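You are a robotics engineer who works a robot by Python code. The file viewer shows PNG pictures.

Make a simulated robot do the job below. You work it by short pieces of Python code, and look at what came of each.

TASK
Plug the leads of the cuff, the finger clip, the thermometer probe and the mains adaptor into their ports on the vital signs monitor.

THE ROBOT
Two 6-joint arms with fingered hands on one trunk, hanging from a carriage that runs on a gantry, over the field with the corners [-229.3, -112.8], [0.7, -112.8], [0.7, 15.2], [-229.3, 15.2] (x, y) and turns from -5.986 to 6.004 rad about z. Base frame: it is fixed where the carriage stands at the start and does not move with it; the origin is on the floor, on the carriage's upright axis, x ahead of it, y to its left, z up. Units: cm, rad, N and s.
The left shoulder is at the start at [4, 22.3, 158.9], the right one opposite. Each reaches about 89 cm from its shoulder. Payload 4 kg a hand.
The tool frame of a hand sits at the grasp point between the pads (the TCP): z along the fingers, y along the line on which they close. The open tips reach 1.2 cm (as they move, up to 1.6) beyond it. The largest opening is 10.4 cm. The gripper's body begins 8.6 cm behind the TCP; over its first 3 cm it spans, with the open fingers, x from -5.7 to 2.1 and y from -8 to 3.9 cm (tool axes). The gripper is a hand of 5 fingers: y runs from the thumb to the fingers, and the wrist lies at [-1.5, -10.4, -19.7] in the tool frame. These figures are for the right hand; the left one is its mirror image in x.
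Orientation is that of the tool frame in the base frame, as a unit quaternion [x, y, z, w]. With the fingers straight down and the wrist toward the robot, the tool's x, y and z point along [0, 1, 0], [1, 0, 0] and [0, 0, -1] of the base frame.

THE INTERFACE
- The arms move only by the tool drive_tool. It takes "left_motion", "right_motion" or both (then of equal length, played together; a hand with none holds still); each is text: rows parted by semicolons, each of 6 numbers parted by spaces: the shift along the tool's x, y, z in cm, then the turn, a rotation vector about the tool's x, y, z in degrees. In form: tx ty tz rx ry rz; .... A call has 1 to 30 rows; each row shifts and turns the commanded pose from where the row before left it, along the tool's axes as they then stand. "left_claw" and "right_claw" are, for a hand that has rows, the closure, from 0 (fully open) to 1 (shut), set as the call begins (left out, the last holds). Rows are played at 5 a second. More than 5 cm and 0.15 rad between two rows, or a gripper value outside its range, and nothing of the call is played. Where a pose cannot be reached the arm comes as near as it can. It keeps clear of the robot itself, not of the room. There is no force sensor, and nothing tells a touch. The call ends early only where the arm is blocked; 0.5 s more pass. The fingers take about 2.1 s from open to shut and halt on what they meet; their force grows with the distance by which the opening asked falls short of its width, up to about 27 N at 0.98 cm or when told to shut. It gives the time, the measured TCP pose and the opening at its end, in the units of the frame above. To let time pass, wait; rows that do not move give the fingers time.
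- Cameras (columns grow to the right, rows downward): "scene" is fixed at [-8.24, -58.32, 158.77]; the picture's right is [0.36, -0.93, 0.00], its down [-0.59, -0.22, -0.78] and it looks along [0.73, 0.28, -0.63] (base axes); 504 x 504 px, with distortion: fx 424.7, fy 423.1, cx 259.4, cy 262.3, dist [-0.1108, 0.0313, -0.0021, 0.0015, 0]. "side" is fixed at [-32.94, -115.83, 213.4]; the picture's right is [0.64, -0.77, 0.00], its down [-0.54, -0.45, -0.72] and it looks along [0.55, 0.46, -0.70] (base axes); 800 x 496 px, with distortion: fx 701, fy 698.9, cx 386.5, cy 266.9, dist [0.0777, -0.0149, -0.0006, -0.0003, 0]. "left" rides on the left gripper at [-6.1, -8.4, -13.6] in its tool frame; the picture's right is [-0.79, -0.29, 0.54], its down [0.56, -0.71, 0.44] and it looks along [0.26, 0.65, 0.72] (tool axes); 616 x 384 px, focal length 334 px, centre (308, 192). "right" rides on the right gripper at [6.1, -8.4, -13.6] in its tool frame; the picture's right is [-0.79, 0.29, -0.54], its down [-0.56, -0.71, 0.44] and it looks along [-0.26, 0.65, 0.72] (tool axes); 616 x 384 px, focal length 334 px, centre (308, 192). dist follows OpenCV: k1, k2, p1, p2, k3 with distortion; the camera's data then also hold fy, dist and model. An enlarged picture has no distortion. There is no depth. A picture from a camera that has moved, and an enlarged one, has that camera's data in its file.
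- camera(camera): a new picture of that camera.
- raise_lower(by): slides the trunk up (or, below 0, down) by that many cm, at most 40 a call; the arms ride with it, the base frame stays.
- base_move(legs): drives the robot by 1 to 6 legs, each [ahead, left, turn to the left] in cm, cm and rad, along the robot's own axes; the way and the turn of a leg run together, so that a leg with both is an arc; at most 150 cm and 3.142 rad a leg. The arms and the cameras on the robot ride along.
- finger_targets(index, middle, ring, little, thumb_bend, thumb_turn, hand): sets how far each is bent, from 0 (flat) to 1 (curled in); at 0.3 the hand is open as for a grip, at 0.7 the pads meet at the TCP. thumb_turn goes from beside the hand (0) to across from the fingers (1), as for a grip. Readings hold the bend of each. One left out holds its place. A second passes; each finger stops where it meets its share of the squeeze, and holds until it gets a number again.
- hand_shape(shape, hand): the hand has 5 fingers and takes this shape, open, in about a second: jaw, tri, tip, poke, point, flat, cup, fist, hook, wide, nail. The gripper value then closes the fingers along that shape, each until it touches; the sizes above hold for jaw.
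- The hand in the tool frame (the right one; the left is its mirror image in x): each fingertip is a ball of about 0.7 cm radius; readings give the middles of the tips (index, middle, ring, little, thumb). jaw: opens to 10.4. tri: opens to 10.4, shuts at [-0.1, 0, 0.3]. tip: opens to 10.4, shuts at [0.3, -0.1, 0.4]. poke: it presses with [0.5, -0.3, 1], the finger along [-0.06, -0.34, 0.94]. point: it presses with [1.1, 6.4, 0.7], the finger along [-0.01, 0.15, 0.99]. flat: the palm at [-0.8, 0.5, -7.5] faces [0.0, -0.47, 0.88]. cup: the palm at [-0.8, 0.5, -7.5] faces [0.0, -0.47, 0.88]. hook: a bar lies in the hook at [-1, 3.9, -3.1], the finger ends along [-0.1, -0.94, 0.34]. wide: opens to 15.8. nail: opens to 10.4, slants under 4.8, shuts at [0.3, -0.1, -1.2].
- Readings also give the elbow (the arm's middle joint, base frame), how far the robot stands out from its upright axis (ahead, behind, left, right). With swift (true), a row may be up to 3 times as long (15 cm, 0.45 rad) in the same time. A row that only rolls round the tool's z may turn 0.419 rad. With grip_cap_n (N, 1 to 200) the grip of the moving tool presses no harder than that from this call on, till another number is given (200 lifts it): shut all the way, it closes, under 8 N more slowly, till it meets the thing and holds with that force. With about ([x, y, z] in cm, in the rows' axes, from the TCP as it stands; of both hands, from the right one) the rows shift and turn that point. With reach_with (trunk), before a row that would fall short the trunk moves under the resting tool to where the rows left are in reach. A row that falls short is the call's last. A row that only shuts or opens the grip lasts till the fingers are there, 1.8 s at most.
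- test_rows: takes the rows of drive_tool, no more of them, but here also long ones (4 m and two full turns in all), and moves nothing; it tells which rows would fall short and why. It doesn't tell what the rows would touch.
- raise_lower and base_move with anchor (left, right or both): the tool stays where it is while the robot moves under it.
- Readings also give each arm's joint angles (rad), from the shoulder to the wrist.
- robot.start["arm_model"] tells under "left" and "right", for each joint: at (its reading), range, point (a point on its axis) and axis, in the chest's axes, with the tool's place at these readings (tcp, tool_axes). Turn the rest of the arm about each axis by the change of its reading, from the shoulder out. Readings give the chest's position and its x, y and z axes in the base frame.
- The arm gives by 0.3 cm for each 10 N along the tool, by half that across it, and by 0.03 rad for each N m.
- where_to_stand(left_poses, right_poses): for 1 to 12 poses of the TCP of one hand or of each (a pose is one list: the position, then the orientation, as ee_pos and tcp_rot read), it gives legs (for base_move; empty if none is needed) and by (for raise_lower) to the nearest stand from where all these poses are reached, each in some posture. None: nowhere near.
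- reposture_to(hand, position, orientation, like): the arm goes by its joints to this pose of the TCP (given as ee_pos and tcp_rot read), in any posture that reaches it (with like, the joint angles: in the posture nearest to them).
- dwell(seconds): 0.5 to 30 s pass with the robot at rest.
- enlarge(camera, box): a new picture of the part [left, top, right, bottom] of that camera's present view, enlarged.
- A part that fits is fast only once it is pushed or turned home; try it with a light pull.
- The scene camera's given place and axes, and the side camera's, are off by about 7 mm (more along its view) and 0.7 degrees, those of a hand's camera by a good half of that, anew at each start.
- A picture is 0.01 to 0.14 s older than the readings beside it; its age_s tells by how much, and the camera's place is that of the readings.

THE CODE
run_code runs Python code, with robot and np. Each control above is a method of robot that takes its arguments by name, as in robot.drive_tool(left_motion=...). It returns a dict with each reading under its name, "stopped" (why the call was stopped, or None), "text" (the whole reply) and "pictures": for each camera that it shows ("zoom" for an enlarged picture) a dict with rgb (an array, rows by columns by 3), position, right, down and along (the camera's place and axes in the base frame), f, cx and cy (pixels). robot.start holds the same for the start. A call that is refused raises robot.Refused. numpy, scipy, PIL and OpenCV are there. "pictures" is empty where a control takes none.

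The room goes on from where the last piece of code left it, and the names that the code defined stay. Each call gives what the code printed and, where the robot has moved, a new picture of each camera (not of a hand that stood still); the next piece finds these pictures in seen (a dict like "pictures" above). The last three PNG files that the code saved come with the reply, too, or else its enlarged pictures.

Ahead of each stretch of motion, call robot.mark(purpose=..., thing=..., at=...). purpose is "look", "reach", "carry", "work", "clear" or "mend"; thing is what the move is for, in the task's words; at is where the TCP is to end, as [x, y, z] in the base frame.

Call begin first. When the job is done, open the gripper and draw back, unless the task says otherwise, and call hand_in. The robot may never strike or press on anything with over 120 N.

Request:
begin()

```text
The code runs in /workdir/runs/start0.
clock: 0.0
left_ee_pos: [59.51, -1.14, 98.04]
left_tcp_rot: [0.707, 0.707, -0.001, 0.0]
left_grip_width: 10.36
left_shape: jaw
left_bend: [0.3, 0.3, 0.3, 0.3, 0.3, 0.98]
left_fingertips: [[-1.14, 5.79, 0.31], [1.02, 5.91, 0.38], [3.16, 5.87, -0.04], [5.51, 5.54, -1.81], [0.0, -5.92, 0.13]]
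left_joint angles: [0.525, -0.272, 0.0, 0.698, 2.669, 0.627, -2.782]
left_elbow: [23.22, 12.93, 131.32]
right_ee_pos: [31.29, -37.12, 115.33]
right_tcp_rot: [0.707, 0.707, 0.0, 0.0]
right_grip_width: 10.36
right_shape: jaw
right_bend: [0.3, 0.3, 0.3, 0.3, 0.3, 0.98]
right_fingertips: [[1.11, 5.8, 0.33], [-0.98, 5.81, 0.37], [-3.09, 5.93, 0.01], [-5.49, 5.47, -1.76], [0.06, -5.84, 0.21]]
right_joint angles: [-0.74, 0.848, 0.0, 2.323, 0.18, -0.883, 0.724]
right_elbow: [-9.1, -48.15, 139.77]
trunk travel left (down, up): [-76.2, 3.8]
robot x, y, heading: [-0.38, 0.0, 0.001]
stands out: [67.1, 16.6, 29.1, 56.2]
chest position: [-0.02, -0.09, 158.9]
chest axes: [[1.0, 0.0, 0.0], [0.0, 1.0, 0.0], [0.0, 0.0, 1.0]]
at 0 s; pictures: scene, right, left, side
```

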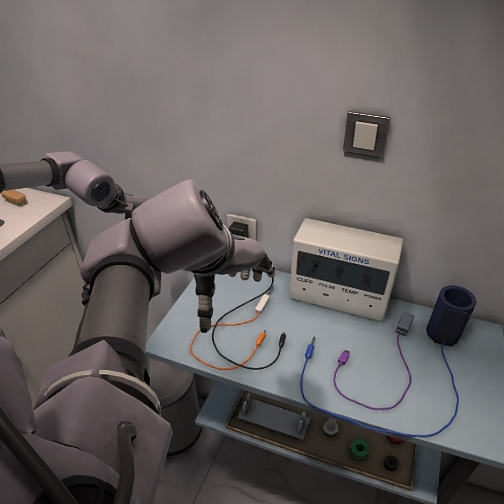

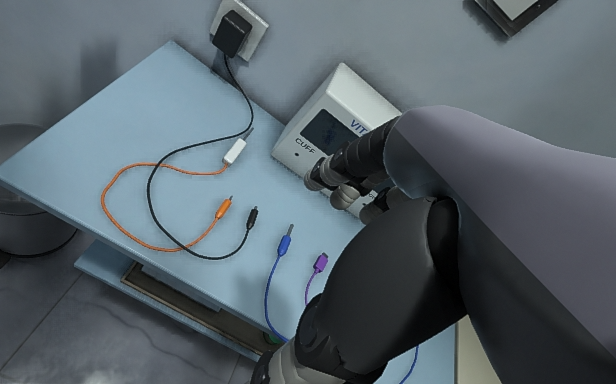

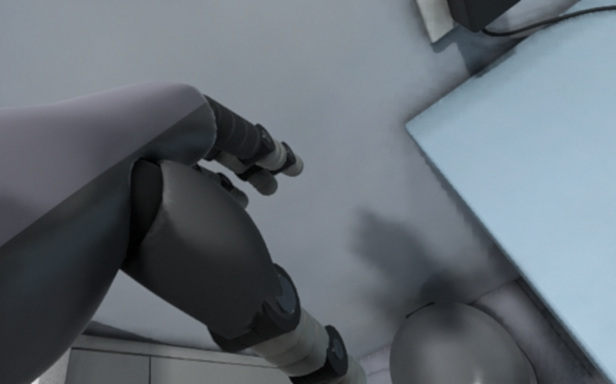

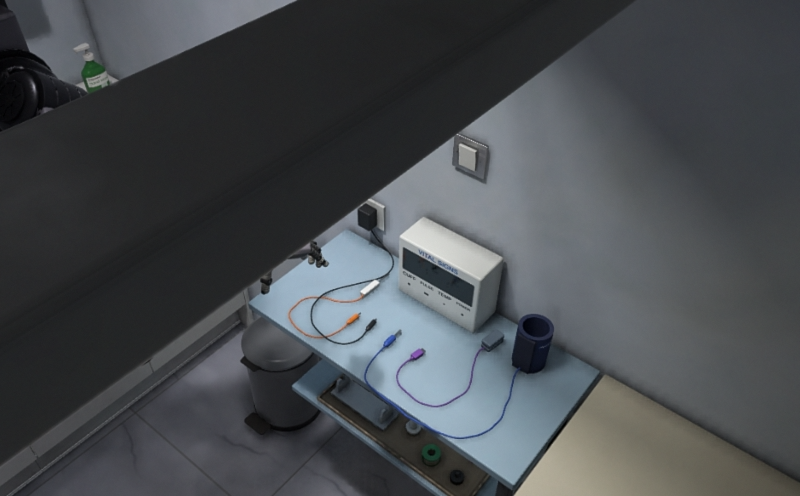

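```python
import json
print(robot.start.keys())
print(robot.start["arm_model"])
for k,p in robot.start["pictures"].items():
    print(k,{a:b for a,b in p.items() if a!='rgb'})
r=robot.enlarge(camera="scene",box=[280,210,410,340])
z1=r['pictures']['zoom']
print({a:b for a,b in z1.items() if a!='rgb'}, z1['rgb'].shape)
r=robot.enlarge(camera="scene",box=[240,290,370,420])
z2=r['pictures']['zoom']
r=robot.enlarge(camera="side",box=[385,210,515,340])
z3=r['pictures']['zoom']
```

```text
dict_keys(['stopped', 'text', 'clock', 'left_ee_pos', 'left_tcp_rot', 'left_grip_width', 'left_shape', 'left_bend', 'left_fingertips', 'left_joint angles', 'left_elbow', 'right_ee_pos', 'right_tcp_rot', 'right_grip_width', 'right_shape', 'right_bend', 'right_fingertips', 'right_joint angles', 'right_elbow', 'trunk travel left (down, up)', 'robot x, y, heading', 'stands out', 'chest position', 'chest axes', 'pictures', 'arm_model'])
{'left': {'at': [0.52552, -0.27279, 0.0, 0.69796, 2.66878, 0.62727, -2.78275], 'range': [[-1.15192, 2.96706], [-0.40143, 2.56563], [0.0, 0.0], [0.03491, 2.51327], [-2.86234, 2.86234], [-2.00713, 2.00713], [-3.00197, 3.00197]], 'point': [[4.0, 15.24, 0.0], [4.0, 22.3, 0.0], [8.99, 19.52, -8.6], [23.24, 13.03, -27.15], [31.33, 10.46, -33.05], [49.02, 0.27, -41.01], [52.33, 0.26, -45.4]], 'axis': [[0.0, -1.0, 0.0], [0.8651, 0.0, 0.5016], [0.0, 0.0, 0.0], [-0.1352, -0.963, 0.2331], [-0.9261, 0.2065, 0.3159], [0.2808, 0.9362, 0.2112], [-0.6018, 0.0003, 0.7987]], 'slides': [False, False, False, False, False, False, False], 'tcp': [59.47, -1.24, -60.74], 'tool_axes': [[0.0003, 1.0, -0.0002], [1.0, -0.0003, 0.0], [0.0, -0.0002, -1.0]]}, 'right': {'at': [-0.74002, 0.84788, 0.0, 2.32251, 0.18012, -0.88261, 0.72414], 'range': [[-1.15192, 2.96706], [-0.40143, 2.56563], [0.0,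 0.0], [0.03491, 2.51327], [-2.86234, 2.86234], [-2.00713, 2.00713], [-3.00197, 3.00197]], 'point': [[4.0, -15.23, 0.0], [4.0, -22.3, 0.0], [-0.6, -30.04, -5.04], [-9.11, -48.11, -18.85], [-0.23, -44.7, -22.9], [20.81, -38.63, -23.74], [24.12, -38.63, -28.14]], 'axis': [[0.0, -1.0, 0.0], [-0.7385, 0.0, 0.6743], [0.0, 0.0, 0.0], [0.5056, -0.6615, 0.5538], [0.8441, 0.5121, -0.159], [0.5294, -0.749, 0.3984], [0.6017, 0.0005, -0.7987]], 'slides': [False, False, False, False, False, False, False], 'tcp': [31.25, -37.12, -43.47], 'tool_axes': [[-0.0003, 1.0, 0.0004], [1.0, 0.0003, -0.0001], [-0.0001, 0.0004, -1.0]]}}
scene {'position': array([ -8.24, -58.32, 158.77]), 'right': array([ 0.3563, -0.9344,  0.    ]), 'down': array([-0.5861, -0.2235, -0.7788]), 'along': array([ 0.7277,  0.2775, -0.6272]), 'f': 424.7, 'cx': 259.4, 'cy': 262.3, 'fy': 423.1, 'dist': array([-0.1108,  0.0313, -0.0021,  0.0015,  0.    ]), 'model': 'radial', 'age_s': 0.037}
right {'position': array([ 22.95, -31.07, 128.92]), 'right': array([ 0.2879, -0.7883,  0.5437]), 'down': array([-0.705 , -0.5587, -0.4368]), 'along': array([ 0.6481, -0.2576, -0.7167]), 'f': 334.2, 'cx': 308.0, 'cy': 192.0, 'age_s': 0.048}
left {'position': array([ 50.91,  -7.47, 111.73]), 'right': array([-0.2893, -0.788 , -0.5435]), 'down': array([-0.7059,  0.5591, -0.4348]), 'along': array([ 0.6465,  0.2579, -0.718 ]), 'f': 334.2, 'cx': 308.0, 'cy': 192.0, 'age_s': 0.055}
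side {'position': array([ -32.94, -115.83,  213.4 ]), 'right': array([ 0.6422, -0.7666,  0.    ]), 'down': array([-0.5357, -0.4488, -0.7152]), 'along': array([ 0.5483,  0.4593, -0.6989]), 'f': 701.0, 'cx': 386.5, 'cy': 266.9, 'fy': 698.9, 'dist': array([ 0.0777, -0.0149, -0.0006, -0.0003,  0.    ]), 'model': 'radial', 'age_s': 0.036}
{'position': array([ -8.24, -58.32, 158.77]), 'right': array([ 0.3563, -0.9344,  0.    ]), 'down': array([-0.5861, -0.2235, -0.7788]), 'along': array([ 0.7277,  0.2775, -0.6272]), 'f': 1614.7, 'cx': -78.3, 'cy': 201.7, 'age_s': 0.037} (504, 504, 3)
at 0 s; pictures: 002_zoom.png, 003_zoom.png, 004_zoom.png
```

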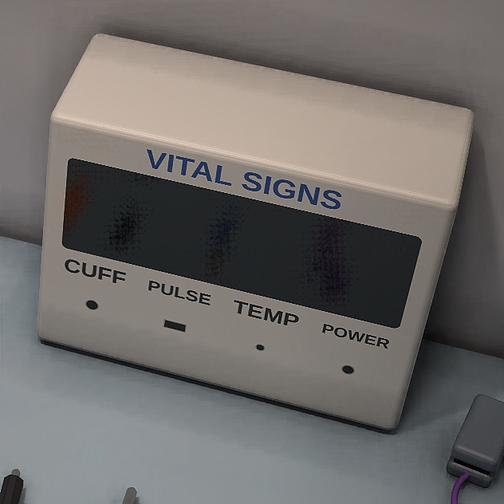

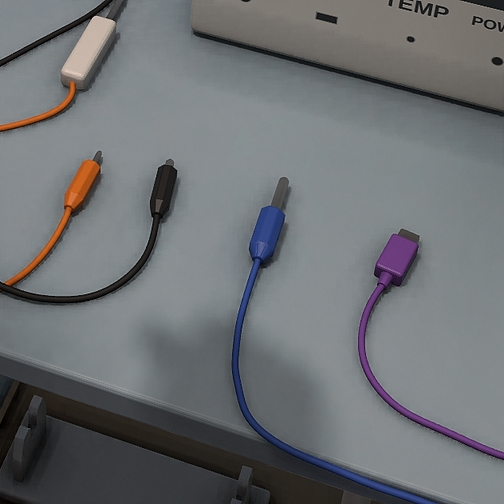

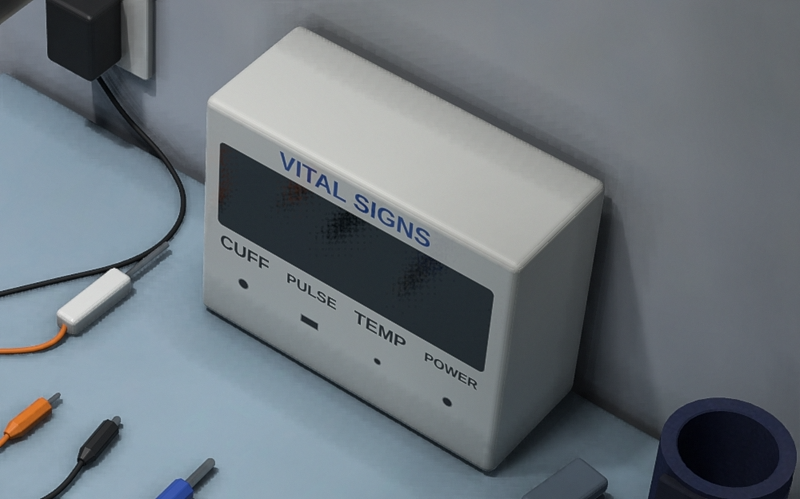

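```python
from PIL import Image
import cv2
Z={}
def zoom(cam,box,name=None):
    r=robot.enlarge(camera=cam,box=box)
    z=r['pictures']['zoom']
    if name: Z[name]=z
    print(name,z['rgb'].shape,z['f'],z['cx'],z['cy'])
    return z
Z['z1']=z1;Z['z2']=z2;Z['z3']=z3
zoom("right",[200,180,350,285],'r_plugs')
zoom("side",[335,295,445,375],'sd_plugs')
zoom("right",[260,110,400,230],'r_ports')
```

```text
r_plugs (384, 616, 3) 1222.2 428.7 43.9
sd_plugs (499, 800, 3) 4368.0 378.1 -175.5
r_ports (384, 616, 3) 1069.4 237.6 262.4
at 0 s; pictures: 005_zoom.png, 006_zoom.png, 007_zoom.png
```

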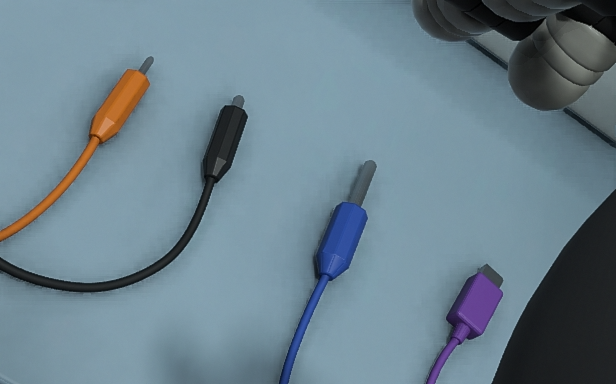

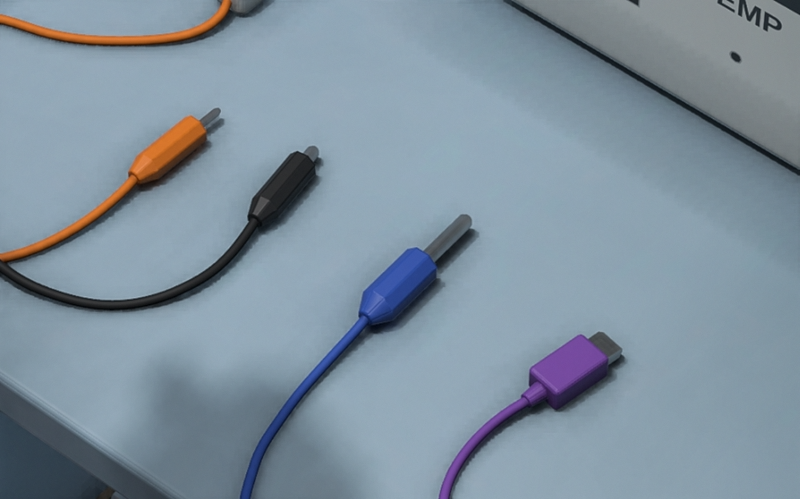

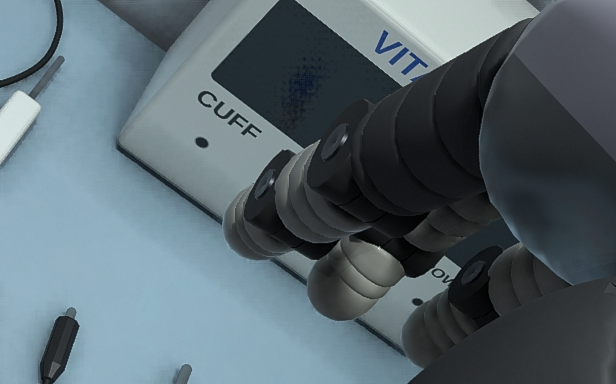

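```python
from scipy.spatial.transform import Rotation as Rot
from scipy.optimize import least_squares
np.set_printoptions(precision=3,suppress=True,linewidth=150)
def ray(p,uv):
    u,v=uv
    if 'dist' in p and p['dist'] is not None:
        K=np.array([[p['f'],0,p['cx']],[0,p.get('fy',p['f']),p['cy']],[0,0,1]])
        x,y=cv2.undistortPoints(np.array([[[u,v]]],float),K,np.array(p['dist']))[0,0]
    else:
        x=(u-p['cx'])/p['f'];y=(v-p['cy'])/p['f']
    d=p['along']+x*p['right']+y*p['down']
    return np.array(p['position'],float),d/np.linalg.norm(d)
def proj(p,X):
    d=np.array(X,float)-p['position']
    x=d@p['right']/(d@p['along']);y=d@p['down']/(d@p['along'])
    if 'dist' in p:
        k1,k2,p1,p2,k3=p['dist'];r2=x*x+y*y
        s=1+k1*r2+k2*r2*r2
        x,y=x*s+2*p1*x*y+p2*(r2+2*x*x),y*s+p1*(r2+2*y*y)+2*p2*x*y
    return np.array([p['cx']+p['f']*x,p['cy']+p.get('fy',p['f'])*y])
def tri(obs):
    A=np.zeros((3,3));b=np.zeros(3);rs=[ray(p,uv) for p,uv in obs]
    for o,d in rs:
        M=np.eye(3)-np.outer(d,d);A+=M;b+=M@o
    X=np.linalg.solve(A,b)
    return X,np.array([np.linalg.norm(np.cross(X-o,d)) for o,d in rs])
def onplane(p,uv,n,c):
    o,d=ray(p,uv);n=np.array(n,float);return o+d*(c-n@o)/(n@d)
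obs={
'CUFF':[('z1',(92,305)),('z3',(243.5,284)),('r_ports',(202,142.5))],
'PULSE':[('z1',(175,326)),('z3',(309,322))],
'TEMP':[('z1',(260,347.5)),('z3',(377,361.5))],
'POWER':[('z1',(348,369.5)),('z3',(447,402)),('r_ports',(417.5,301.5))],
'otip':[('z2',(99,152)),('sd_plugs',(219,109)),('r_plugs',(151,58))],
'ktip':[('z2',(170.5,160)),('sd_plugs',(316,147)),('r_plugs',(239.5,96))],
'btip':[('z2',(285,178)),('sd_plugs',(470,216)),('r_plugs',(372,161))],
'ptip':[('z2',(410,232)),('sd_plugs',(612,341)),('r_plugs',(495,271))],
'oend':[('z2',(69,208)),('sd_plugs',(134,178)),('r_plugs',(96,139))],
'kend':[('z2',(158,216)),('sd_plugs',(255,220)),('r_plugs',(211,179))],
'bend':[('z2',(258,260)),('sd_plugs',(365,320)),('r_plugs',(325,277))],
'pend':[('z2',(382,285)),('sd_plugs',(527,400)),('r_plugs',(456,341))],
'monBL':[('z1',(40,341)),('z3',(206,308)),('r_ports',(117,147))],
}
for k,v in obs.items():
    X,e=tri([(Z[a],b) for a,b in v]);print(k,X,e)
    if len(v)==3:
        print('     sc+sd',tri([(Z[a],b) for a,b in v[:2]])[0],' sd+r',tri([(Z[a],b) for a,b in v[1:]])[0],' sc+r',tri([(Z[a],b) for a,b in v[::2]])[0])
```

```text
CUFF [ 65.279 -41.36   88.653] [1.27  1.149 0.38 ]
     sc+sd [ 63.119 -42.543  91.101]  sd+r [ 65.163 -41.209  87.836]  sc+r [ 66.605 -41.249  88.176]
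PULSE [ 63.407 -47.668  90.802] [1.065 1.065]
TEMP [ 63.77  -52.811  90.42 ] [1.074 1.074]
POWER [ 65.639 -57.466  88.313] [1.248 1.114 0.329]
     sc+sd [ 64.052 -58.033  90.144]  sd+r [ 65.419 -57.393  87.625]  sc+r [ 66.644 -57.548  88.119]
otip [ 53.342 -35.846  84.275] [1.221 1.197 0.289]
     sc+sd [ 51.555 -37.087  86.683]  sd+r [ 53.314 -35.644  83.226]  sc+r [ 53.692 -35.749  84.792]
ktip [ 54.373 -40.089  84.141] [1.25  1.182 0.307]
     sc+sd [ 52.605 -41.207  86.521]  sd+r [ 54.267 -39.922  83.198]  sc+r [ 54.896 -39.995  84.425]
btip [ 55.466 -47.051  84.153] [1.246 1.151 0.286]
     sc+sd [ 53.983 -47.846  86.153]  sd+r [ 55.283 -46.956  83.336]  sc+r [ 56.002 -46.975  84.399]
ptip [ 54.257 -55.01   83.926] [1.244 1.155 0.243]
     sc+sd [ 53.141 -55.5    85.479]  sd+r [ 54.013 -54.984  83.186]  sc+r [ 54.697 -54.916  84.297]
oend [ 48.616 -35.652  84.153] [1.256 1.246 0.273]
     sc+sd [ 46.89  -36.92   86.628]  sd+r [ 48.569 -35.426  83.015]  sc+r [ 48.822 -35.596  84.959]
kend [ 50.079 -40.697  83.981] [1.249 1.18  0.292]
     sc+sd [ 48.423 -41.785  86.351]  sd+r [ 49.94  -40.522  83.031]  sc+r [ 50.493 -40.623  84.419]
bend [ 49.076 -47.162  83.9  ] [1.283 1.194 0.263]
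     sc+sd [ 47.768 -47.919  85.835]  sd+r [ 48.855 -47.07   83.035]  sc+r [ 49.441 -47.065  84.426]
pend [ 50.042 -54.259  83.738] [1.259 1.113 0.267]
     sc+sd [ 49.027 -54.754  85.291]  sd+r [ 49.776 -54.221  82.979]  sc+r [ 50.393 -54.149  84.207]
monBL [ 65.513 -38.082  84.112] [1.307 1.219 0.37 ]
     sc+sd [ 63.364 -39.347  86.646]  sd+r [ 65.471 -37.914  83.152]  sc+r [ 66.58  -37.908  83.873]
at 0 s; pictures: none, as the robot has not moved
```

```python
S0=robot.start
def pose(r,h='right'):
    return np.array(r[h+'_ee_pos'],float),Rot.from_quat(r[h+'_tcp_rot']).as_matrix()
p,R=pose(S0)
tips0=np.array(S0['right_fingertips'])@R.T+p
for cam in ['scene','side','right']:
    print(cam,[proj(S0['pictures'][cam],t).round(1) for t in tips0])
zoom("scene",[185,235,290,340],'sc_hand')
zoom("side",[235,225,355,300],'sd_hand')
zoom("scene",[20,130,160,270],'sc_lhand')
```

```text
scene [array([229.5, 278.4]), array([241.8, 281.7]), array([254.7, 282.7]), array([268.5, 279.5]), array([202. , 331.4])]
side [array([307.4, 252.5]), array([314.8, 257.1]), array([322.6, 260.1]), array([329.2, 260.3]), array([269. , 285.6])]
right [array([314.5, 173.5]), array([340.3, 192.8]), array([369.3, 207.4]), array([416.8, 222.8]), array([255.2, 386.9])]
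sc_hand (504, 504, 3) 2015.6 357.2 130.2
sd_hand (499, 800, 3) 4654.6 1005.6 278.9
sc_lhand (504, 504, 3) 1420.8 839.0 469.6
at 0 s; pictures: 008_zoom.png, 009_zoom.png, 010_zoom.png
```

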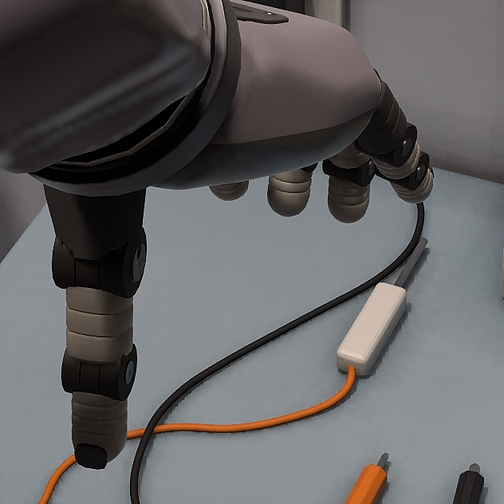

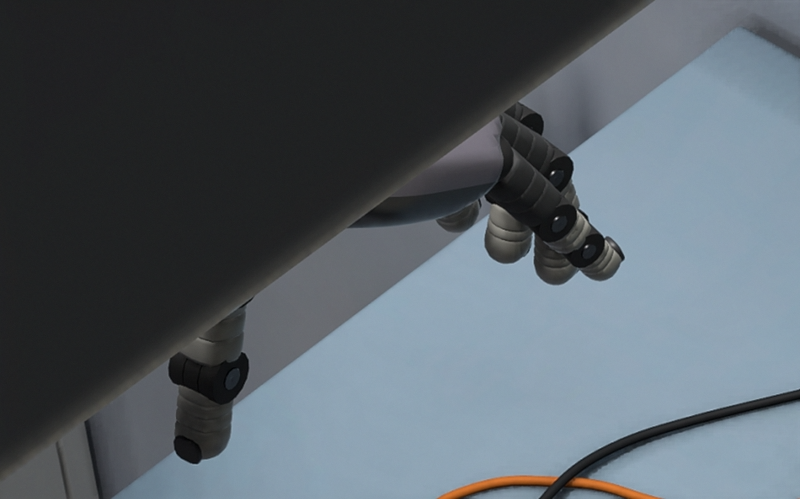

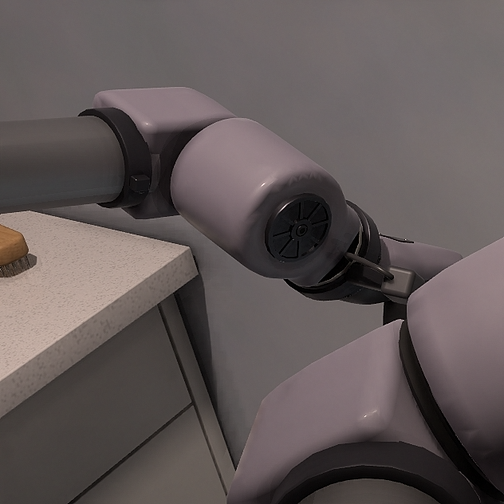

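```python
zoom("side",[240,200,440,350],'sd_left')
zoom("side",[380,290,620,496],'sd_right')
zoom("right",[0,0,300,280],'r_left')
```

```text
sd_left (499, 800, 3) 2328.6 553.4 222.5
sd_right (499, 800, 3) 1706.6 125.9 -56.2
r_left (384, 616, 3) 458.3 422.4 263.3
at 0 s; pictures: 011_zoom.png, 012_zoom.png, 013_zoom.png
```

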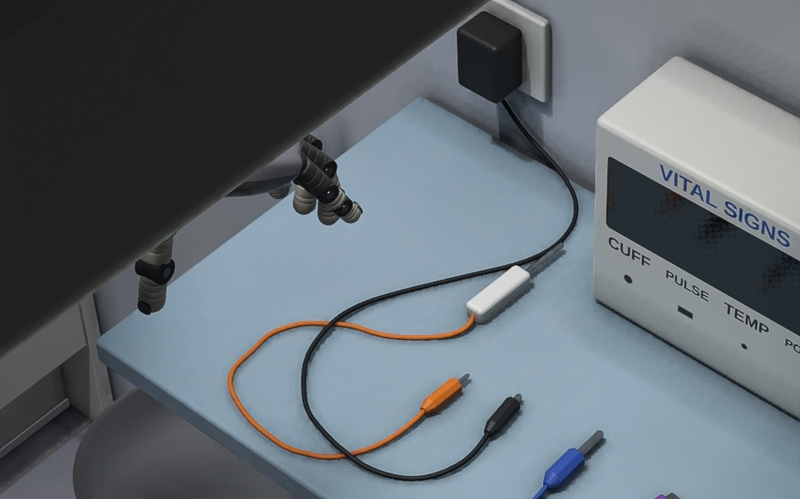

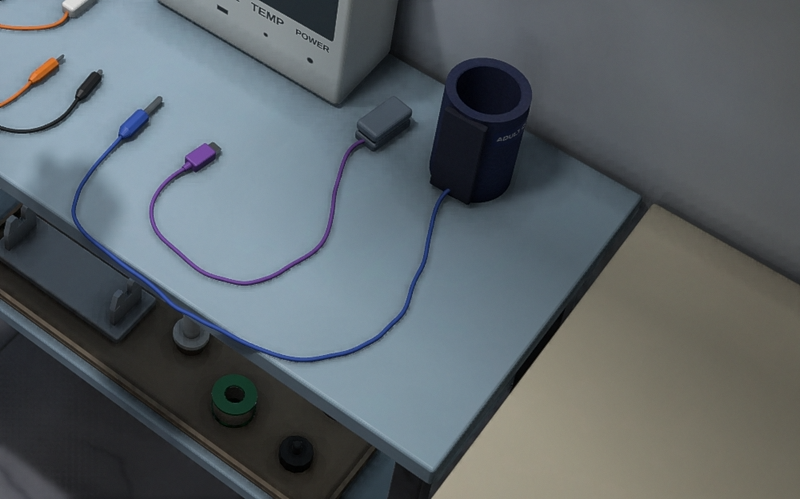

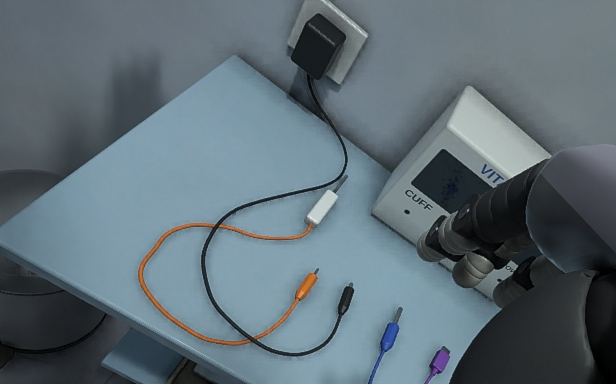

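```python
zoom("scene",[140,230,310,400],'sc_left')
zoom("scene",[290,270,504,484],'sc_right')
zoom("right",[285,150,385,215],'r_tips')
```

```text
sc_left (504, 504, 3) 1228.5 354.7 94.4
sc_right (504, 504, 3) 929.8 -66.5 -17.0
r_tips (384, 616, 3) 1974.3 148.5 248.1
at 0 s; pictures: 014_zoom.png, 015_zoom.png, 016_zoom.png
```

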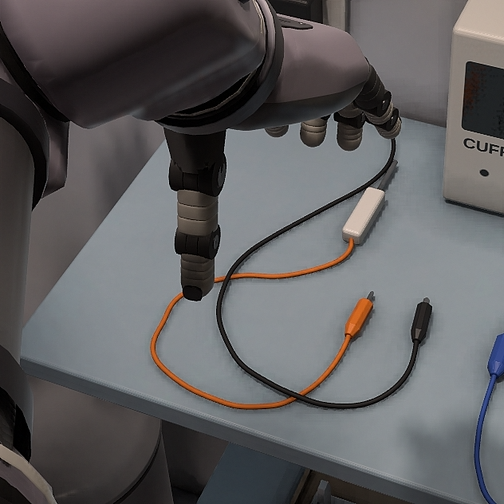

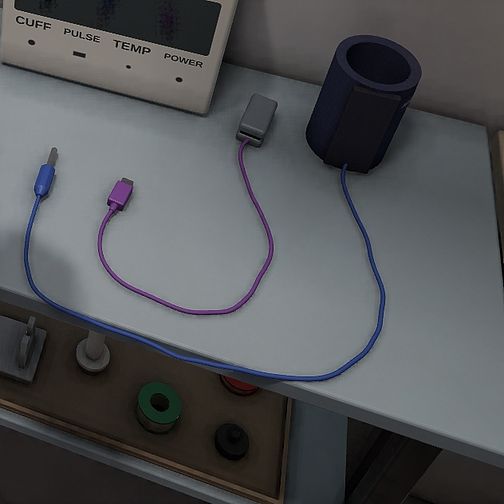

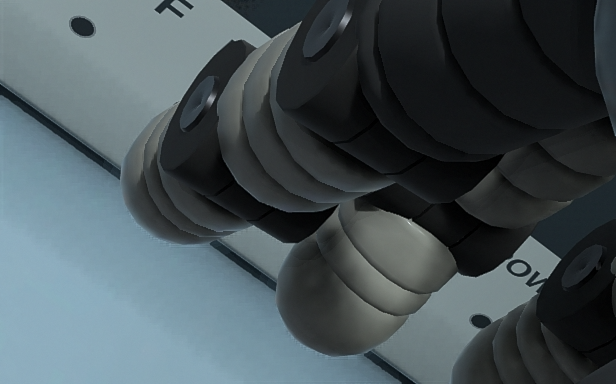

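```python
def camname(k):
    if k in('z1','z2') or k.startswith('sc'): return 'scene'
    if k=='z3' or k.startswith('sd'): return 'side'
    if k.startswith('r'): return 'right'
    if k.startswith('l'): return 'left'
CAL={c:np.zeros(6) for c in['scene','side','right','left']}
def corr(p,c):
    M=np.array([p['right'],p['down'],p['along']]).T
    U,_,Vt=np.linalg.svd(M);M=U@Vt
    q=dict(p);M2=M@Rot.from_rotvec(c[3:]).as_matrix()
    q['position']=np.array(p['position'])+M@c[:3]
    q['right'],q['down'],q['along']=M2.T
    return q
def C(k): return corr(Z[k],CAL[camname(k)])
obs.update({
'tabBL':[('sd_left',(419,97)),('r_left',(235,55))],
'tabFL':[('sd_left',(97,343)),('sc_left',(14,357))],
'probe_tip':[('sd_left',(563,244)),('r_ports',(62,57)),('sc_hand',(426,239))],
'probe_end':[('sd_left',(472,315)),('r_left',(311,226)),('sc_hand',(350,368))],
'clip_end':[('sd_right',(363,142)),('sc_right',(246,141))],
'cuff_end':[('sd_right',(448,190)),('sc_right',(345,165))],
'tabBR':[('sd_right',(642,196)),('sc_right',(489,127))],
'cross1':[('sd_left',(332,323)),('r_left',(217,226)),('sc_left',(225,278))],
'cross2':[('sd_left',(349,456)),('r_left',(252,340)),('sc_left',(303,398))],
'monTL':[('z1',(52,115)),('z3',(209,102))],
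'monTR':[('z1',(459,206)),('z3',(517,270))],
'monTBL':[('z1',(97,35)),('z3',(299,27)),('r_left',(468,86))],
})
known={'t0':tips0[0],'t1':tips0[1],'t2':tips0[2],'t3':tips0[3],'t4':tips0[4]}
kobs={'t0':[('sc_hand',(229,180)),('sd_hand',(457,210)),('r_tips',(182,184))],
't1':[('sc_hand',(288,196)),('sd_hand',(507,241)),('r_tips',(340,293))],
't2':[('sc_hand',(347,202)),('sd_hand',(556,262)),('r_ports',(433,338))],
't3':[('sc_hand',(413,183)),('sd_hand',(601,259))],
't4':[('sc_hand',(100,438)),('sd_hand',(203,434))]}
def BA(obs,kobs,known,extra=None,cams=('scene','side','right'),ksig=0.12,verbose=True):
    names=list(obs)
    X0=np.array([tri([(C(a),b) for a,b in obs[n]])[0] for n in names])
    def unpack(x):
        cal={c:x[6*i:6*i+6] for i,c in enumerate(cams)}
        P=dict(zip(names,x[6*len(cams):].reshape(-1,3)))
        return cal,P
    def res(x):
        cal,P=unpack(x);out=[];cache={}
        def cc(a):
            if a not in cache: cache[a]=corr(Z[a],cal[camname(a)])
            return cache[a]
        for n in names:
            for a,b in obs[n]:
                out+=list((proj(cc(a),P[n])-b)/1.2)
        for n in kobs:
            for a,b in kobs[n]:
                q=cc(a);d=np.linalg.norm(known[n]-q['position'])
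                out+=list((proj(q,known[n])-b)/q['f']*d/ksig)
        for c in cams:
            s=0.6 if c in('right','left') else 1
            out+=list(cal[c][:3]/(np.array([.5,.5,.9])*s))+list(cal[c][3:]/(np.radians(0.6)*s))
        if extra: out+=list(extra(P))
        return np.array(out)
    x0=np.concatenate([CAL[c] for c in cams]+[X0.ravel()])
    s=least_squares(res,x0,loss='soft_l1',f_scale=1.5)
    cal,P=unpack(s.x)
    if verbose:
        for c in cams: print(c,cal[c][:3],np.degrees(cal[c][3:]))
        for n in names: print(n,P[n],[ (proj(corr(Z[a],cal[camname(a)]),P[n])-b).round(1).tolist() for a,b in obs[n]])
        for n in kobs: print(n,[ (proj(corr(Z[a],cal[camname(a)]),known[n])-b).round(1).tolist() for a,b in kobs[n]])
    return cal,P
def extra(P):
    o=[(P['tabBL'][2]-P['tabFL'][2])/.15,(P['tabBL'][2]-P['tabBR'][2])/.15]
    for n in['PULSE','TEMP','POWER']: o.append((P[n][2]-P['CUFF'][2])/.03)
    o.append((P['monTL'][2]-P['monTR'][2])/.15)
    return o
cal,P=BA(obs,kobs,known,extra)
CAL.update(cal)
```

```text
scene [-0.413  0.25   0.076] [-0.514 -0.023  0.022]
side [-0.055  0.166  0.005] [ 0.408  0.316 -0.011]
right [ 0.107 -0.462  0.221] [-0.097 -0.215 -0.184]
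CUFF [ 66.66  -41.018  87.373] [[0.0, -0.1], [0.1, -0.3], [-0.2, 0.3]]
PULSE [ 66.644 -46.475  87.374] [[-0.3, -0.0], [0.3, 0.2]]
TEMP [ 66.651 -51.93   87.373] [[-0.1, -0.1], [0.0, 0.1]]
POWER [ 66.695 -57.383  87.372] [[-0.2, -0.4], [0.1, -0.2], [0.0, 0.5]]
otip [ 54.448 -35.453  83.008] [[0.8, -0.3], [-0.2, 0.0], [-0.3, -0.0]]
ktip [ 55.398 -39.779  82.999] [[-0.1, -0.2], [-0.0, 0.2], [0.1, -0.0]]
btip [ 56.395 -46.86   83.166] [[0.2, -0.3], [-0.2, 0.3], [-0.0, -0.2]]
ptip [ 55.059 -54.923  83.08 ] [[0.9, 0.1], [-0.1, -0.4], [-0.5, 0.2]]
oend [ 49.557 -35.285  82.994] [[0.2, 0.6], [0.2, -0.7], [-0.3, 0.3]]
kend [ 50.952 -40.417  82.966] [[-0.8, -0.3], [0.1, 0.4], [0.3, -0.0]]
bend [ 49.828 -46.991  83.033] [[-0.2, 0.8], [0.2, -0.5], [0.1, 0.1]]
pend [ 50.754 -54.164  82.967] [[0.3, 0.3], [-0.5, 0.4], [0.4, -0.9]]
monBL [ 66.981 -37.659  82.646] [[0.4, 0.3], [-0.1, -0.5], [-0.2, 0.0]]
tabBL [ 75.786 -11.117  83.007] [[-0.1, -0.2], [0.1, 0.3]]
tabFL [ 38.496 -11.838  83.053] [[0.9, 2.4], [-1.4, -1.3]]
probe_tip [ 69.715 -32.141  83.258] [[0.4, -0.4], [0.2, 0.2], [-0.5, 0.2]]
probe_end [ 58.869 -31.878  83.496] [[-0.7, 0.3], [-0.2, -1.3], [0.6, 0.1]]
clip_end [ 64.795 -65.536  82.823] [[0.0, -0.1], [0.0, 0.1]]
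cuff_end [ 64.575 -75.341  83.444] [[-0.1, 0.4], [-0.0, -0.4]]
tabBR [ 76.175 -89.796  82.973] [[-0.4, 0.6], [0.3, -1.0]]
cross1 [ 51.818 -23.7    82.815] [[-0.4, -0.1], [-1.8, 0.2], [2.1, -0.4]]
cross2 [ 43.173 -33.748  82.369] [[0.8, 0.3], [1.4, 0.3], [-4.0, -0.1]]
monTL [ 66.767 -37.614 101.504] [[1.2, 1.0], [-0.9, -2.0]]
monTR [ 66.603 -61.133 101.59 ] [[-0.5, -0.1], [0.4, 0.5]]
monTBL [ 76.274 -37.544 101.346] [[-0.7, 0.2], [0.4, 0.0], [0.8, 0.0]]
t0 [[-0.6, 1.4], [-0.4, 0.6], [2.4, -4.4]]
t1 [[-1.0, 0.9], [-1.3, 0.3], [-1.8, 1.0]]
t2 [[1.4, -0.4], [1.5, -0.7], [1.4, -3.4]]
t3 [[1.4, 3.3], [0.3, 3.3]]
t4 [[-1.6, -3.3], [-0.4, -3.2]]
at 0 s; pictures: none, as the robot has not moved
```

```python
import os
def zoomat(cam,X,name,mag=6,ref=None):
    p=ref if ref is not None else robot.camera(camera=cam)['pictures'][cam]
    H,W=p['rgb'].shape[:2]
    uv=proj(corr(p,CAL[cam]),X)
    w,h=W/mag/2,H/mag/2
    u=np.clip(uv[0],w,W-w);v=np.clip(uv[1],h,H-h)
    r=robot.enlarge(camera=cam,box=[float(u-w),float(v-h),float(u+w),float(v+h)])
    Z[name]=r['pictures']['zoom'];return Z[name]
def crop(name,X,half=70,k=4,grid=True):
    q=C(name);uv=proj(q,X) if len(X)==3 else np.array(X)
    u,v=int(round(uv[0])),int(round(uv[1]))
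    im=Image.fromarray(Z[name]['rgb']).crop((u-half,v-half,u+half,v+half)).resize((2*half*k,2*half*k),Image.BICUBIC)
    return np.array(im),(u-half,v-half)
def rectify(name,origin,ex,ey,w,h,res=0.02):
    # orthographic view of a plane; origin = centre of picture
    q=C(name);a=(np.arange(int(w/res))+.5)*res-w/2;b=(np.arange(int(h/res))+.5)*res-h/2
    A,B=np.meshgrid(a,b)
    X=np.array(origin)+A[...,None]*np.array(ex)+B[...,None]*np.array(ey)
    d=X-q['position'];zz=d@q['along']
    mu=(q['cx']+q['f']*(d@q['right'])/zz).astype(np.float32);mv=(q['cy']+q['f']*(d@q['down'])/zz).astype(np.float32)
    return cv2.remap(Z[name]['rgb'],mu,mv,cv2.INTER_CUBIC)
zoomat('right',[52.5,-38,83],'r_ok',ref=S0['pictures']['right'])
zoomat('right',[53,-50.5,83],'r_bp',ref=S0['pictures']['right'])
zoomat('scene',[53,-50.5,83],'sc_bp',ref=S0['pictures']['scene'])
zoomat('scene',[53,-38,83],'sc_ok',ref=S0['pictures']['scene'])
rows=[]
for nm in (('r_ok','r_bp'),('sc_ok','sc_bp')):
    row=[]
    for n,c in ((nm[0],[52,-35.4,83]),(nm[0],[53,-40.1,83]),(nm[1],[53,-46.9,83.05]),(nm[1],[53,-54.5,83])):
        row.append(rectify(n,c,[0,-1,0],[-1,0,0],4,8,0.016))
    rows.append(np.hstack(row))
Image.fromarray(np.vstack(rows)).save('plugs.png')
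```

```text
at 0 s; pictures: plugs.png
```

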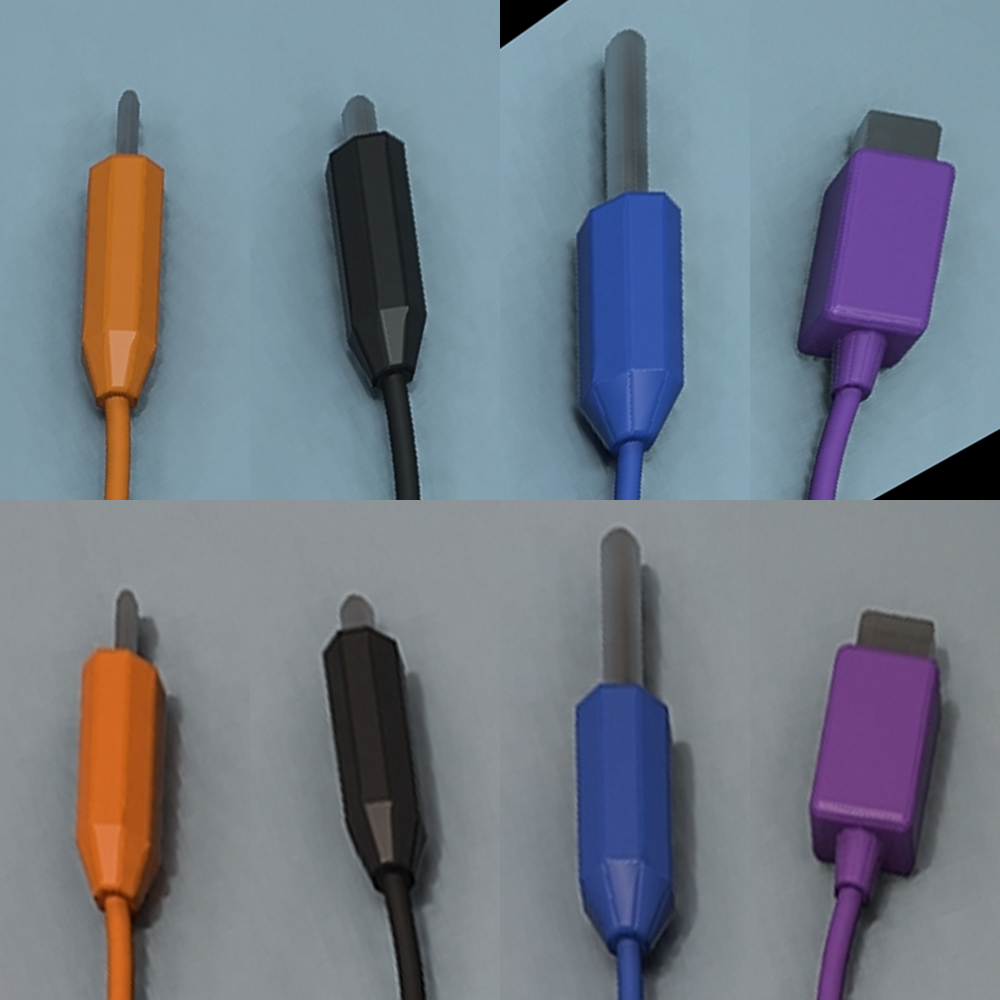

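```python
AM=S0['arm_model']
def fk(h,q,pts=False):
    m=AM[h];Rr=np.eye(3);t=np.zeros(3);PP=[]
    for i in range(7):
        a=np.array(m['axis'][i],float);pt=np.array(m['point'][i],float)
        PP.append(Rr@pt+t)
        if np.linalg.norm(a)<.5: continue
        Ri=Rot.from_rotvec(a/np.linalg.norm(a)*(q[i]-m['at'][i])).as_matrix()
        t=t+Rr@(pt-Ri@pt);Rr=Rr@Ri
    out=(Rr@np.array(m['tcp'])+t,Rr@np.array(m['tool_axes']).T)
    return out+(np.array(PP),) if pts else out
def ik(h,p,R,chest,q0,yaw=0):
    Rc=Rot.from_euler('z',yaw).as_matrix()
    pl=Rc.T@(np.array(p)-chest);Rl=Rc.T@R
    rg=np.array(AM[h]['range']);idx=[0,1,3,4,5,6]
    def f(x):
        q=np.zeros(7);q[idx]=x;a,b=fk(h,q)
        return np.r_[a-pl,20*Rot.from_matrix(b@Rl.T).as_rotvec()]
    s=least_squares(f,np.clip(np.array(q0)[idx],rg[idx,0]+1e-3,rg[idx,1]-1e-3),bounds=(rg[idx,0],rg[idx,1]))
    q=np.zeros(7);q[idx]=s.x
    return q,np.linalg.norm(s.fun)
def Rgrip(th,yaw=0,roll=0):
    t=np.radians(th)
    R=np.array([[np.cos(t),0,np.sin(t)],[0,-1,0],[np.sin(t),0,-np.cos(t)]]).T
    return Rot.from_euler('z',yaw,degrees=True).as_matrix()@Rot.from_euler('x',roll,degrees=True).as_matrix()@R
def interp(p0,R0,p1,R1,n):
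    w=Rot.from_matrix(R0.T@R1).as_rotvec()
    return [(p0+(p1-p0)*s,R0@Rot.from_rotvec(w*s).as_matrix()) for s in np.linspace(0,1,n+1)[1:]]
targets={'gB':[51.8,-46.9,83.2],'CUFF':[65,-41,87.4],'gP':[52.5,-54.5,83.2],'PULSE':[65,-46.5,87.4],'gO':[51.5,-35.3,83.2],'TEMP':[65,-51.9,87.4],'gK':[53,-40.1,83.2],'POWER':[65,-57.4,87.4]}
p0,R0=pose(S0)
for dy,dz in[(0,-25),(0,-32),(-10,-25),(-15,-25),(-15,-32)]:
    chest=np.array([0,dy,158.9+dz]);q=np.array(S0['right_joint angles'])
    pp,RR=p0+[0,dy,dz*.5],R0
    print('stand',dy,dz)
    for n,t in targets.items():
        worst=0
        for a,b in interp(pp,RR,np.array(t),Rgrip(35),12):
            q,e=ik('right',a,b,chest,q);worst=max(worst,e)
        pp,RR=np.array(t),Rgrip(35)
        print('  ',n,q.round(2),round(worst,2),'elbow',(fk('right',q,True)[2][3]+chest).round(0))
```

```text
stand 0 -25
   gB [ 0.05  0.23  0.    1.4  -0.54 -0.99  2.03] 3.06 elbow [  9. -30. 101.]
   CUFF [ 0.45  0.07  0.    1.02 -0.71 -1.    2.02] 0.0 elbow [ 22. -25. 104.]
   gP [ 0.1   0.38  0.    1.27 -0.4  -0.89  2.02] 0.0 elbow [ 10. -35. 102.]
   PULSE [ 0.48  0.17  0.    0.96 -0.61 -0.94  1.98] 0.0 elbow [ 22. -28. 105.]
   gO [ 0.03 -0.05  0.    1.46 -0.82 -1.04  2.04] 0.0 elbow [  8. -21. 100.]
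   TEMP [ 0.52  0.26  0.    0.87 -0.52 -0.86  1.96] 0.0 elbow [ 23. -31. 106.]
   gK [ 0.08  0.07  0.    1.41 -0.71 -1.02  2.03] 0.0 elbow [ 10. -25. 100.]
   POWER [ 0.59  0.34  0.    0.7  -0.46 -0.74  1.93] 0.0 elbow [ 25. -34. 109.]
stand 0 -32
   gB [ 0.05  0.27  0.    1.64 -0.45 -1.19  1.9 ] 5.16 elbow [  9. -31.  94.]
   CUFF [ 0.47  0.07  0.    1.24 -0.63 -1.18  1.85] 0.0 elbow [ 22. -25.  98.]
   gP [ 0.07  0.45  0.    1.52 -0.27 -1.1   1.93] 0.0 elbow [  9. -37.  96.]
   PULSE [ 0.48  0.19  0.    1.2  -0.51 -1.14  1.83] 0.0 elbow [ 22. -29.  98.]
   gO [ 0.05 -0.07  0.    1.68 -0.76 -1.21  1.85] 0.0 elbow [  9. -20.  93.]
   TEMP [ 0.51  0.29  0.    1.12 -0.41 -1.07  1.81] 0.0 elbow [ 23. -32. 100.]
   gK [ 0.09  0.07  0.    1.63 -0.63 -1.21  1.87] 0.0 elbow [ 10. -25.  93.]
   POWER [ 0.55  0.38  0.    1.   -0.33 -0.98  1.78] 0.0 elbow [ 23. -35. 101.]
stand -10 -25
   gB [ 0.04 -0.01  0.    1.45 -0.78 -1.04  2.03] 2.73 elbow [  8. -32. 100.]
   CUFF [ 0.44 -0.11  0.    1.02 -0.91 -1.06  2.1 ] 0.0 elbow [ 21. -28. 104.]
   gP [ 0.07  0.17  0.    1.4  -0.6  -1.    2.03] 0.0 elbow [  9. -38. 100.]
   PULSE [ 0.44 -0.01  0.    1.03 -0.79 -1.03  2.05] 0.0 elbow [ 22. -32. 104.]
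   gO [ 0.03 -0.28  0.    1.4  -1.09 -1.03  2.11] 0.0 elbow [  8. -23. 101.]
   TEMP [ 0.46  0.09  0.    1.01 -0.69 -0.99  2.01] 0.0 elbow [ 22. -35. 104.]
   gK [ 0.07 -0.16  0.    1.39 -0.96 -1.04  2.08] 0.0 elbow [  9. -27. 100.]
   POWER [ 0.48  0.18  0.    0.95 -0.59 -0.93  1.98] 0.0 elbow [ 22. -39. 105.]
stand -15 -25
   gB [ 0.04 -0.13  0.    1.44 -0.91 -1.04  2.06] 2.59 elbow [  8. -33. 100.]
   CUFF [ 0.45 -0.2   0.    0.99 -1.01 -1.09  2.16] 0.0 elbow [ 21. -30. 105.]
   gP [ 0.06  0.05  0.    1.42 -0.72 -1.03  2.03] 0.0 elbow [  9. -39. 100.]
   PULSE [ 0.44 -0.11  0.    1.03 -0.89 -1.06  2.09] 0.0 elbow [ 21. -34. 104.]
   gO [ 0.03 -0.38  0.    1.34 -1.23 -1.03  2.18] 0.0 elbow [  8. -24. 102.]
   TEMP [ 0.45 -0.01  0.    1.03 -0.78 -1.03  2.04] 0.0 elbow [ 22. -37. 104.]
   gK [ 0.07 -0.27  0.    1.35 -1.09 -1.04  2.13] 0.0 elbow [  9. -28. 101.]
   POWER [ 0.46  0.1   0.    1.01 -0.68 -0.99  2.01] 0.0 elbow [ 22. -41. 105.]
stand -15 -32
   gB [-1.1   2.57  0.    1.89  1.05 -0.38  3.  ] 15.04 elbow [ 31. -56. 137.]
   CUFF [-1.05  2.57  0.    1.75  0.99 -0.15  3.  ] 19.2 elbow [ 30. -56. 139.]
   gP [-1.15  2.57  0.    1.78  1.1  -0.46  3.  ] 18.35 elbow [ 32. -56. 136.]
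   PULSE [-1.09  2.57  0.    1.68  1.01 -0.2   3.  ] 16.09 elbow [ 31. -56. 138.]
   gO [-1.02  2.57  0.    2.01  1.   -0.26  3.  ] 20.92 elbow [ 30. -56. 139.]
   TEMP [-1.14  2.57  0.    1.6   1.03 -0.24  3.  ] 20.18 elbow [ 31. -56. 136.]
   gK [-1.06  2.57  0.    1.94  1.02 -0.29  3.  ] 18.48 elbow [ 31. -56. 138.]
   POWER [-1.15  2.57  0.    1.56  1.06 -0.32  3.  ] 17.73 elbow [ 32. -56. 136.]
at 0 s; pictures: none, as the robot has not moved
```

```python
robot.mark(purpose="reach",thing="plug of the cuff's lead",at=[51.8,-46.9,83.3])
r=robot.hand_shape(shape="tip",hand="right")
print(r['text'])
LAST=r
```

```text
clock: 0.9
left_ee_pos: [59.51, -1.14, 98.04]
left_tcp_rot: [0.707, 0.707, -0.001, 0.0]
left_grip_width: 10.36
left_shape: jaw
left_bend: [0.3, 0.3, 0.3, 0.3, 0.3, 0.98]
left_fingertips: [[-1.14, 5.79, 0.31], [1.02, 5.91, 0.38], [3.16, 5.87, -0.04], [5.51, 5.54, -1.81], [0.0, -5.92, 0.13]]
left_joint angles: [0.525, -0.272, 0.0, 0.698, 2.669, 0.627, -2.782]
left_elbow: [23.22, 12.93, 131.32]
right_ee_pos: [31.29, -37.13, 115.34]
right_tcp_rot: [0.707, 0.707, 0.0, 0.0]
right_grip_width: 9.93
right_shape: tip
right_bend: [0.32, 0.9, 0.92, 0.92, 0.3, 0.98]
right_fingertips: [[1.09, 5.66, 0.28], [-1.0, -0.34, -4.23], [-2.48, -0.72, -4.99], [-4.18, -1.11, -5.49], [0.06, -5.84, 0.21]]
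right_joint angles: [-0.74, 0.848, 0.0, 2.323, 0.18, -0.883, 0.724]
right_elbow: [-9.1, -48.15, 139.77]
trunk travel left (down, up): [-76.2, 3.8]
robot x, y, heading: [-0.38, 0.0, 0.001]
stands out: [67.1, 16.6, 29.1, 56.2]
chest position: [-0.02, -0.09, 158.9]
chest axes: [[1.0, 0.0, 0.0], [0.0, 1.0, 0.0], [0.0, 0.0, 1.0]]
at 1 s; pictures: scene, right, side
```

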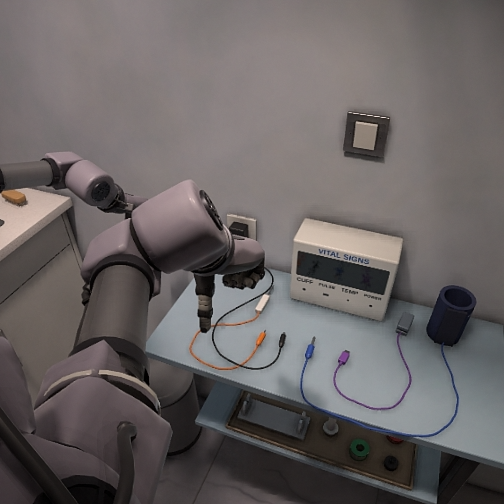

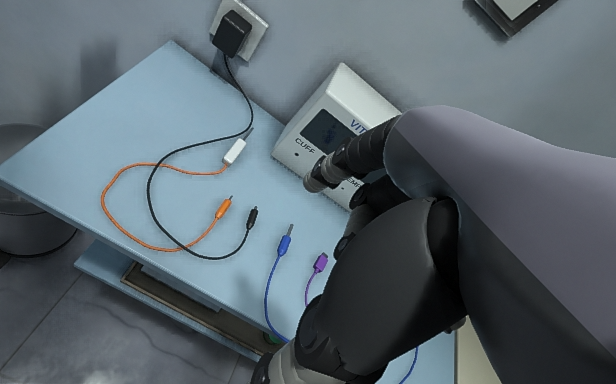

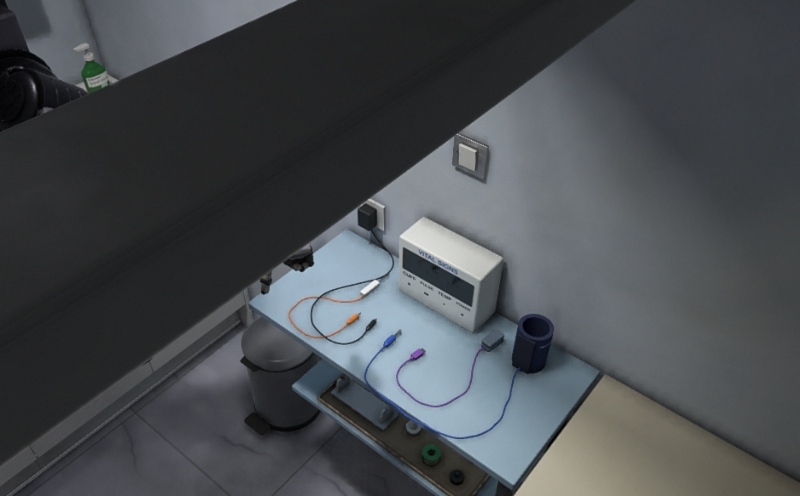

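```python
zoom("scene",[190,240,280,330],'sc_hand2')
zoom("side",[235,225,355,300],'sd_hand2')
zoom("right",[280,110,460,290],'r_hand2')
```

```text
sc_hand2 (504, 504, 3) 2354.8 388.3 124.1
sd_hand2 (499, 800, 3) 4654.6 1005.6 278.9
r_hand2 (384, 616, 3) 712.9 175.7 174.9
at 1 s; pictures: 023_zoom.png, 024_zoom.png, 025_zoom.png
```

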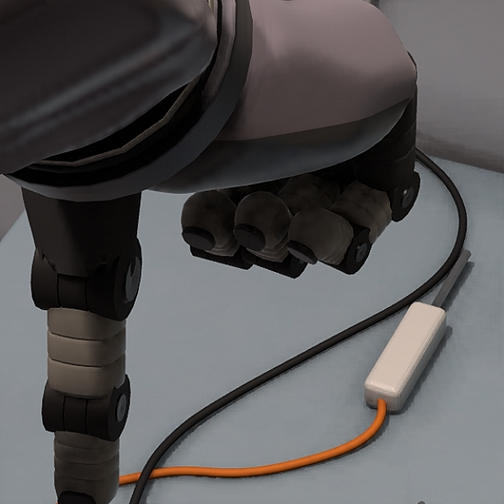

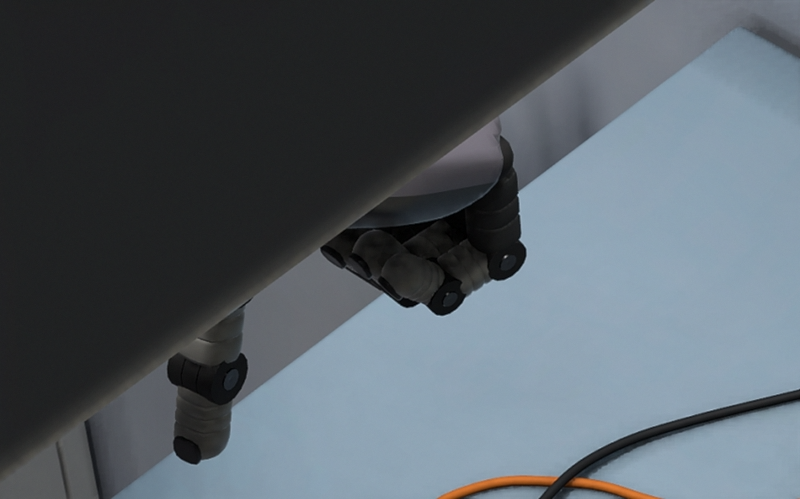

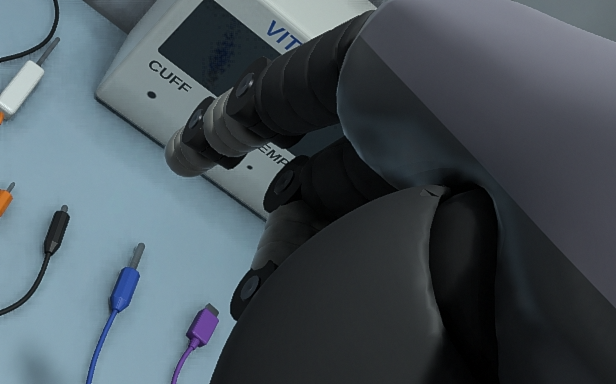

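```python
p,R=pose(LAST)
for n,o in{'DIP':[('sc_hand2',(362,250)),('sd_hand2',(450,299))],'PIP':[('sc_hand2',(408,196)),('sd_hand2',(509,262))],'thumbIP':[('sc_hand2',(123,407)),('sd_hand2',(231,379))]}.items():
    X,e=tri([(C(a),b) for a,b in o]);t=R.T@(X-p);print(n,t,e)
    for th in(25,30,35,40,45):
        print('   ',th,round((Rgrip(th)@(t-[.3,0,.4]))[2]+0.75-0.8*np.cos(np.radians(th)),2),end='')
    print()
```

```text
DIP [-5.057 -0.232 -4.248] [0.032 0.032]
    25 1.97    30 1.4    35 0.83    40 0.25    45 -0.32
PIP [-5.506  1.77  -4.521] [0.022 0.022]
    25 2.03    30 1.42    35 0.8    40 0.17    45 -0.44
thumbIP [-0.797 -5.18  -2.007] [0.013 0.013]
    25 1.74    30 1.59    35 1.44    40 1.28    45 1.11
at 1 s; pictures: none, as the robot has not moved
```

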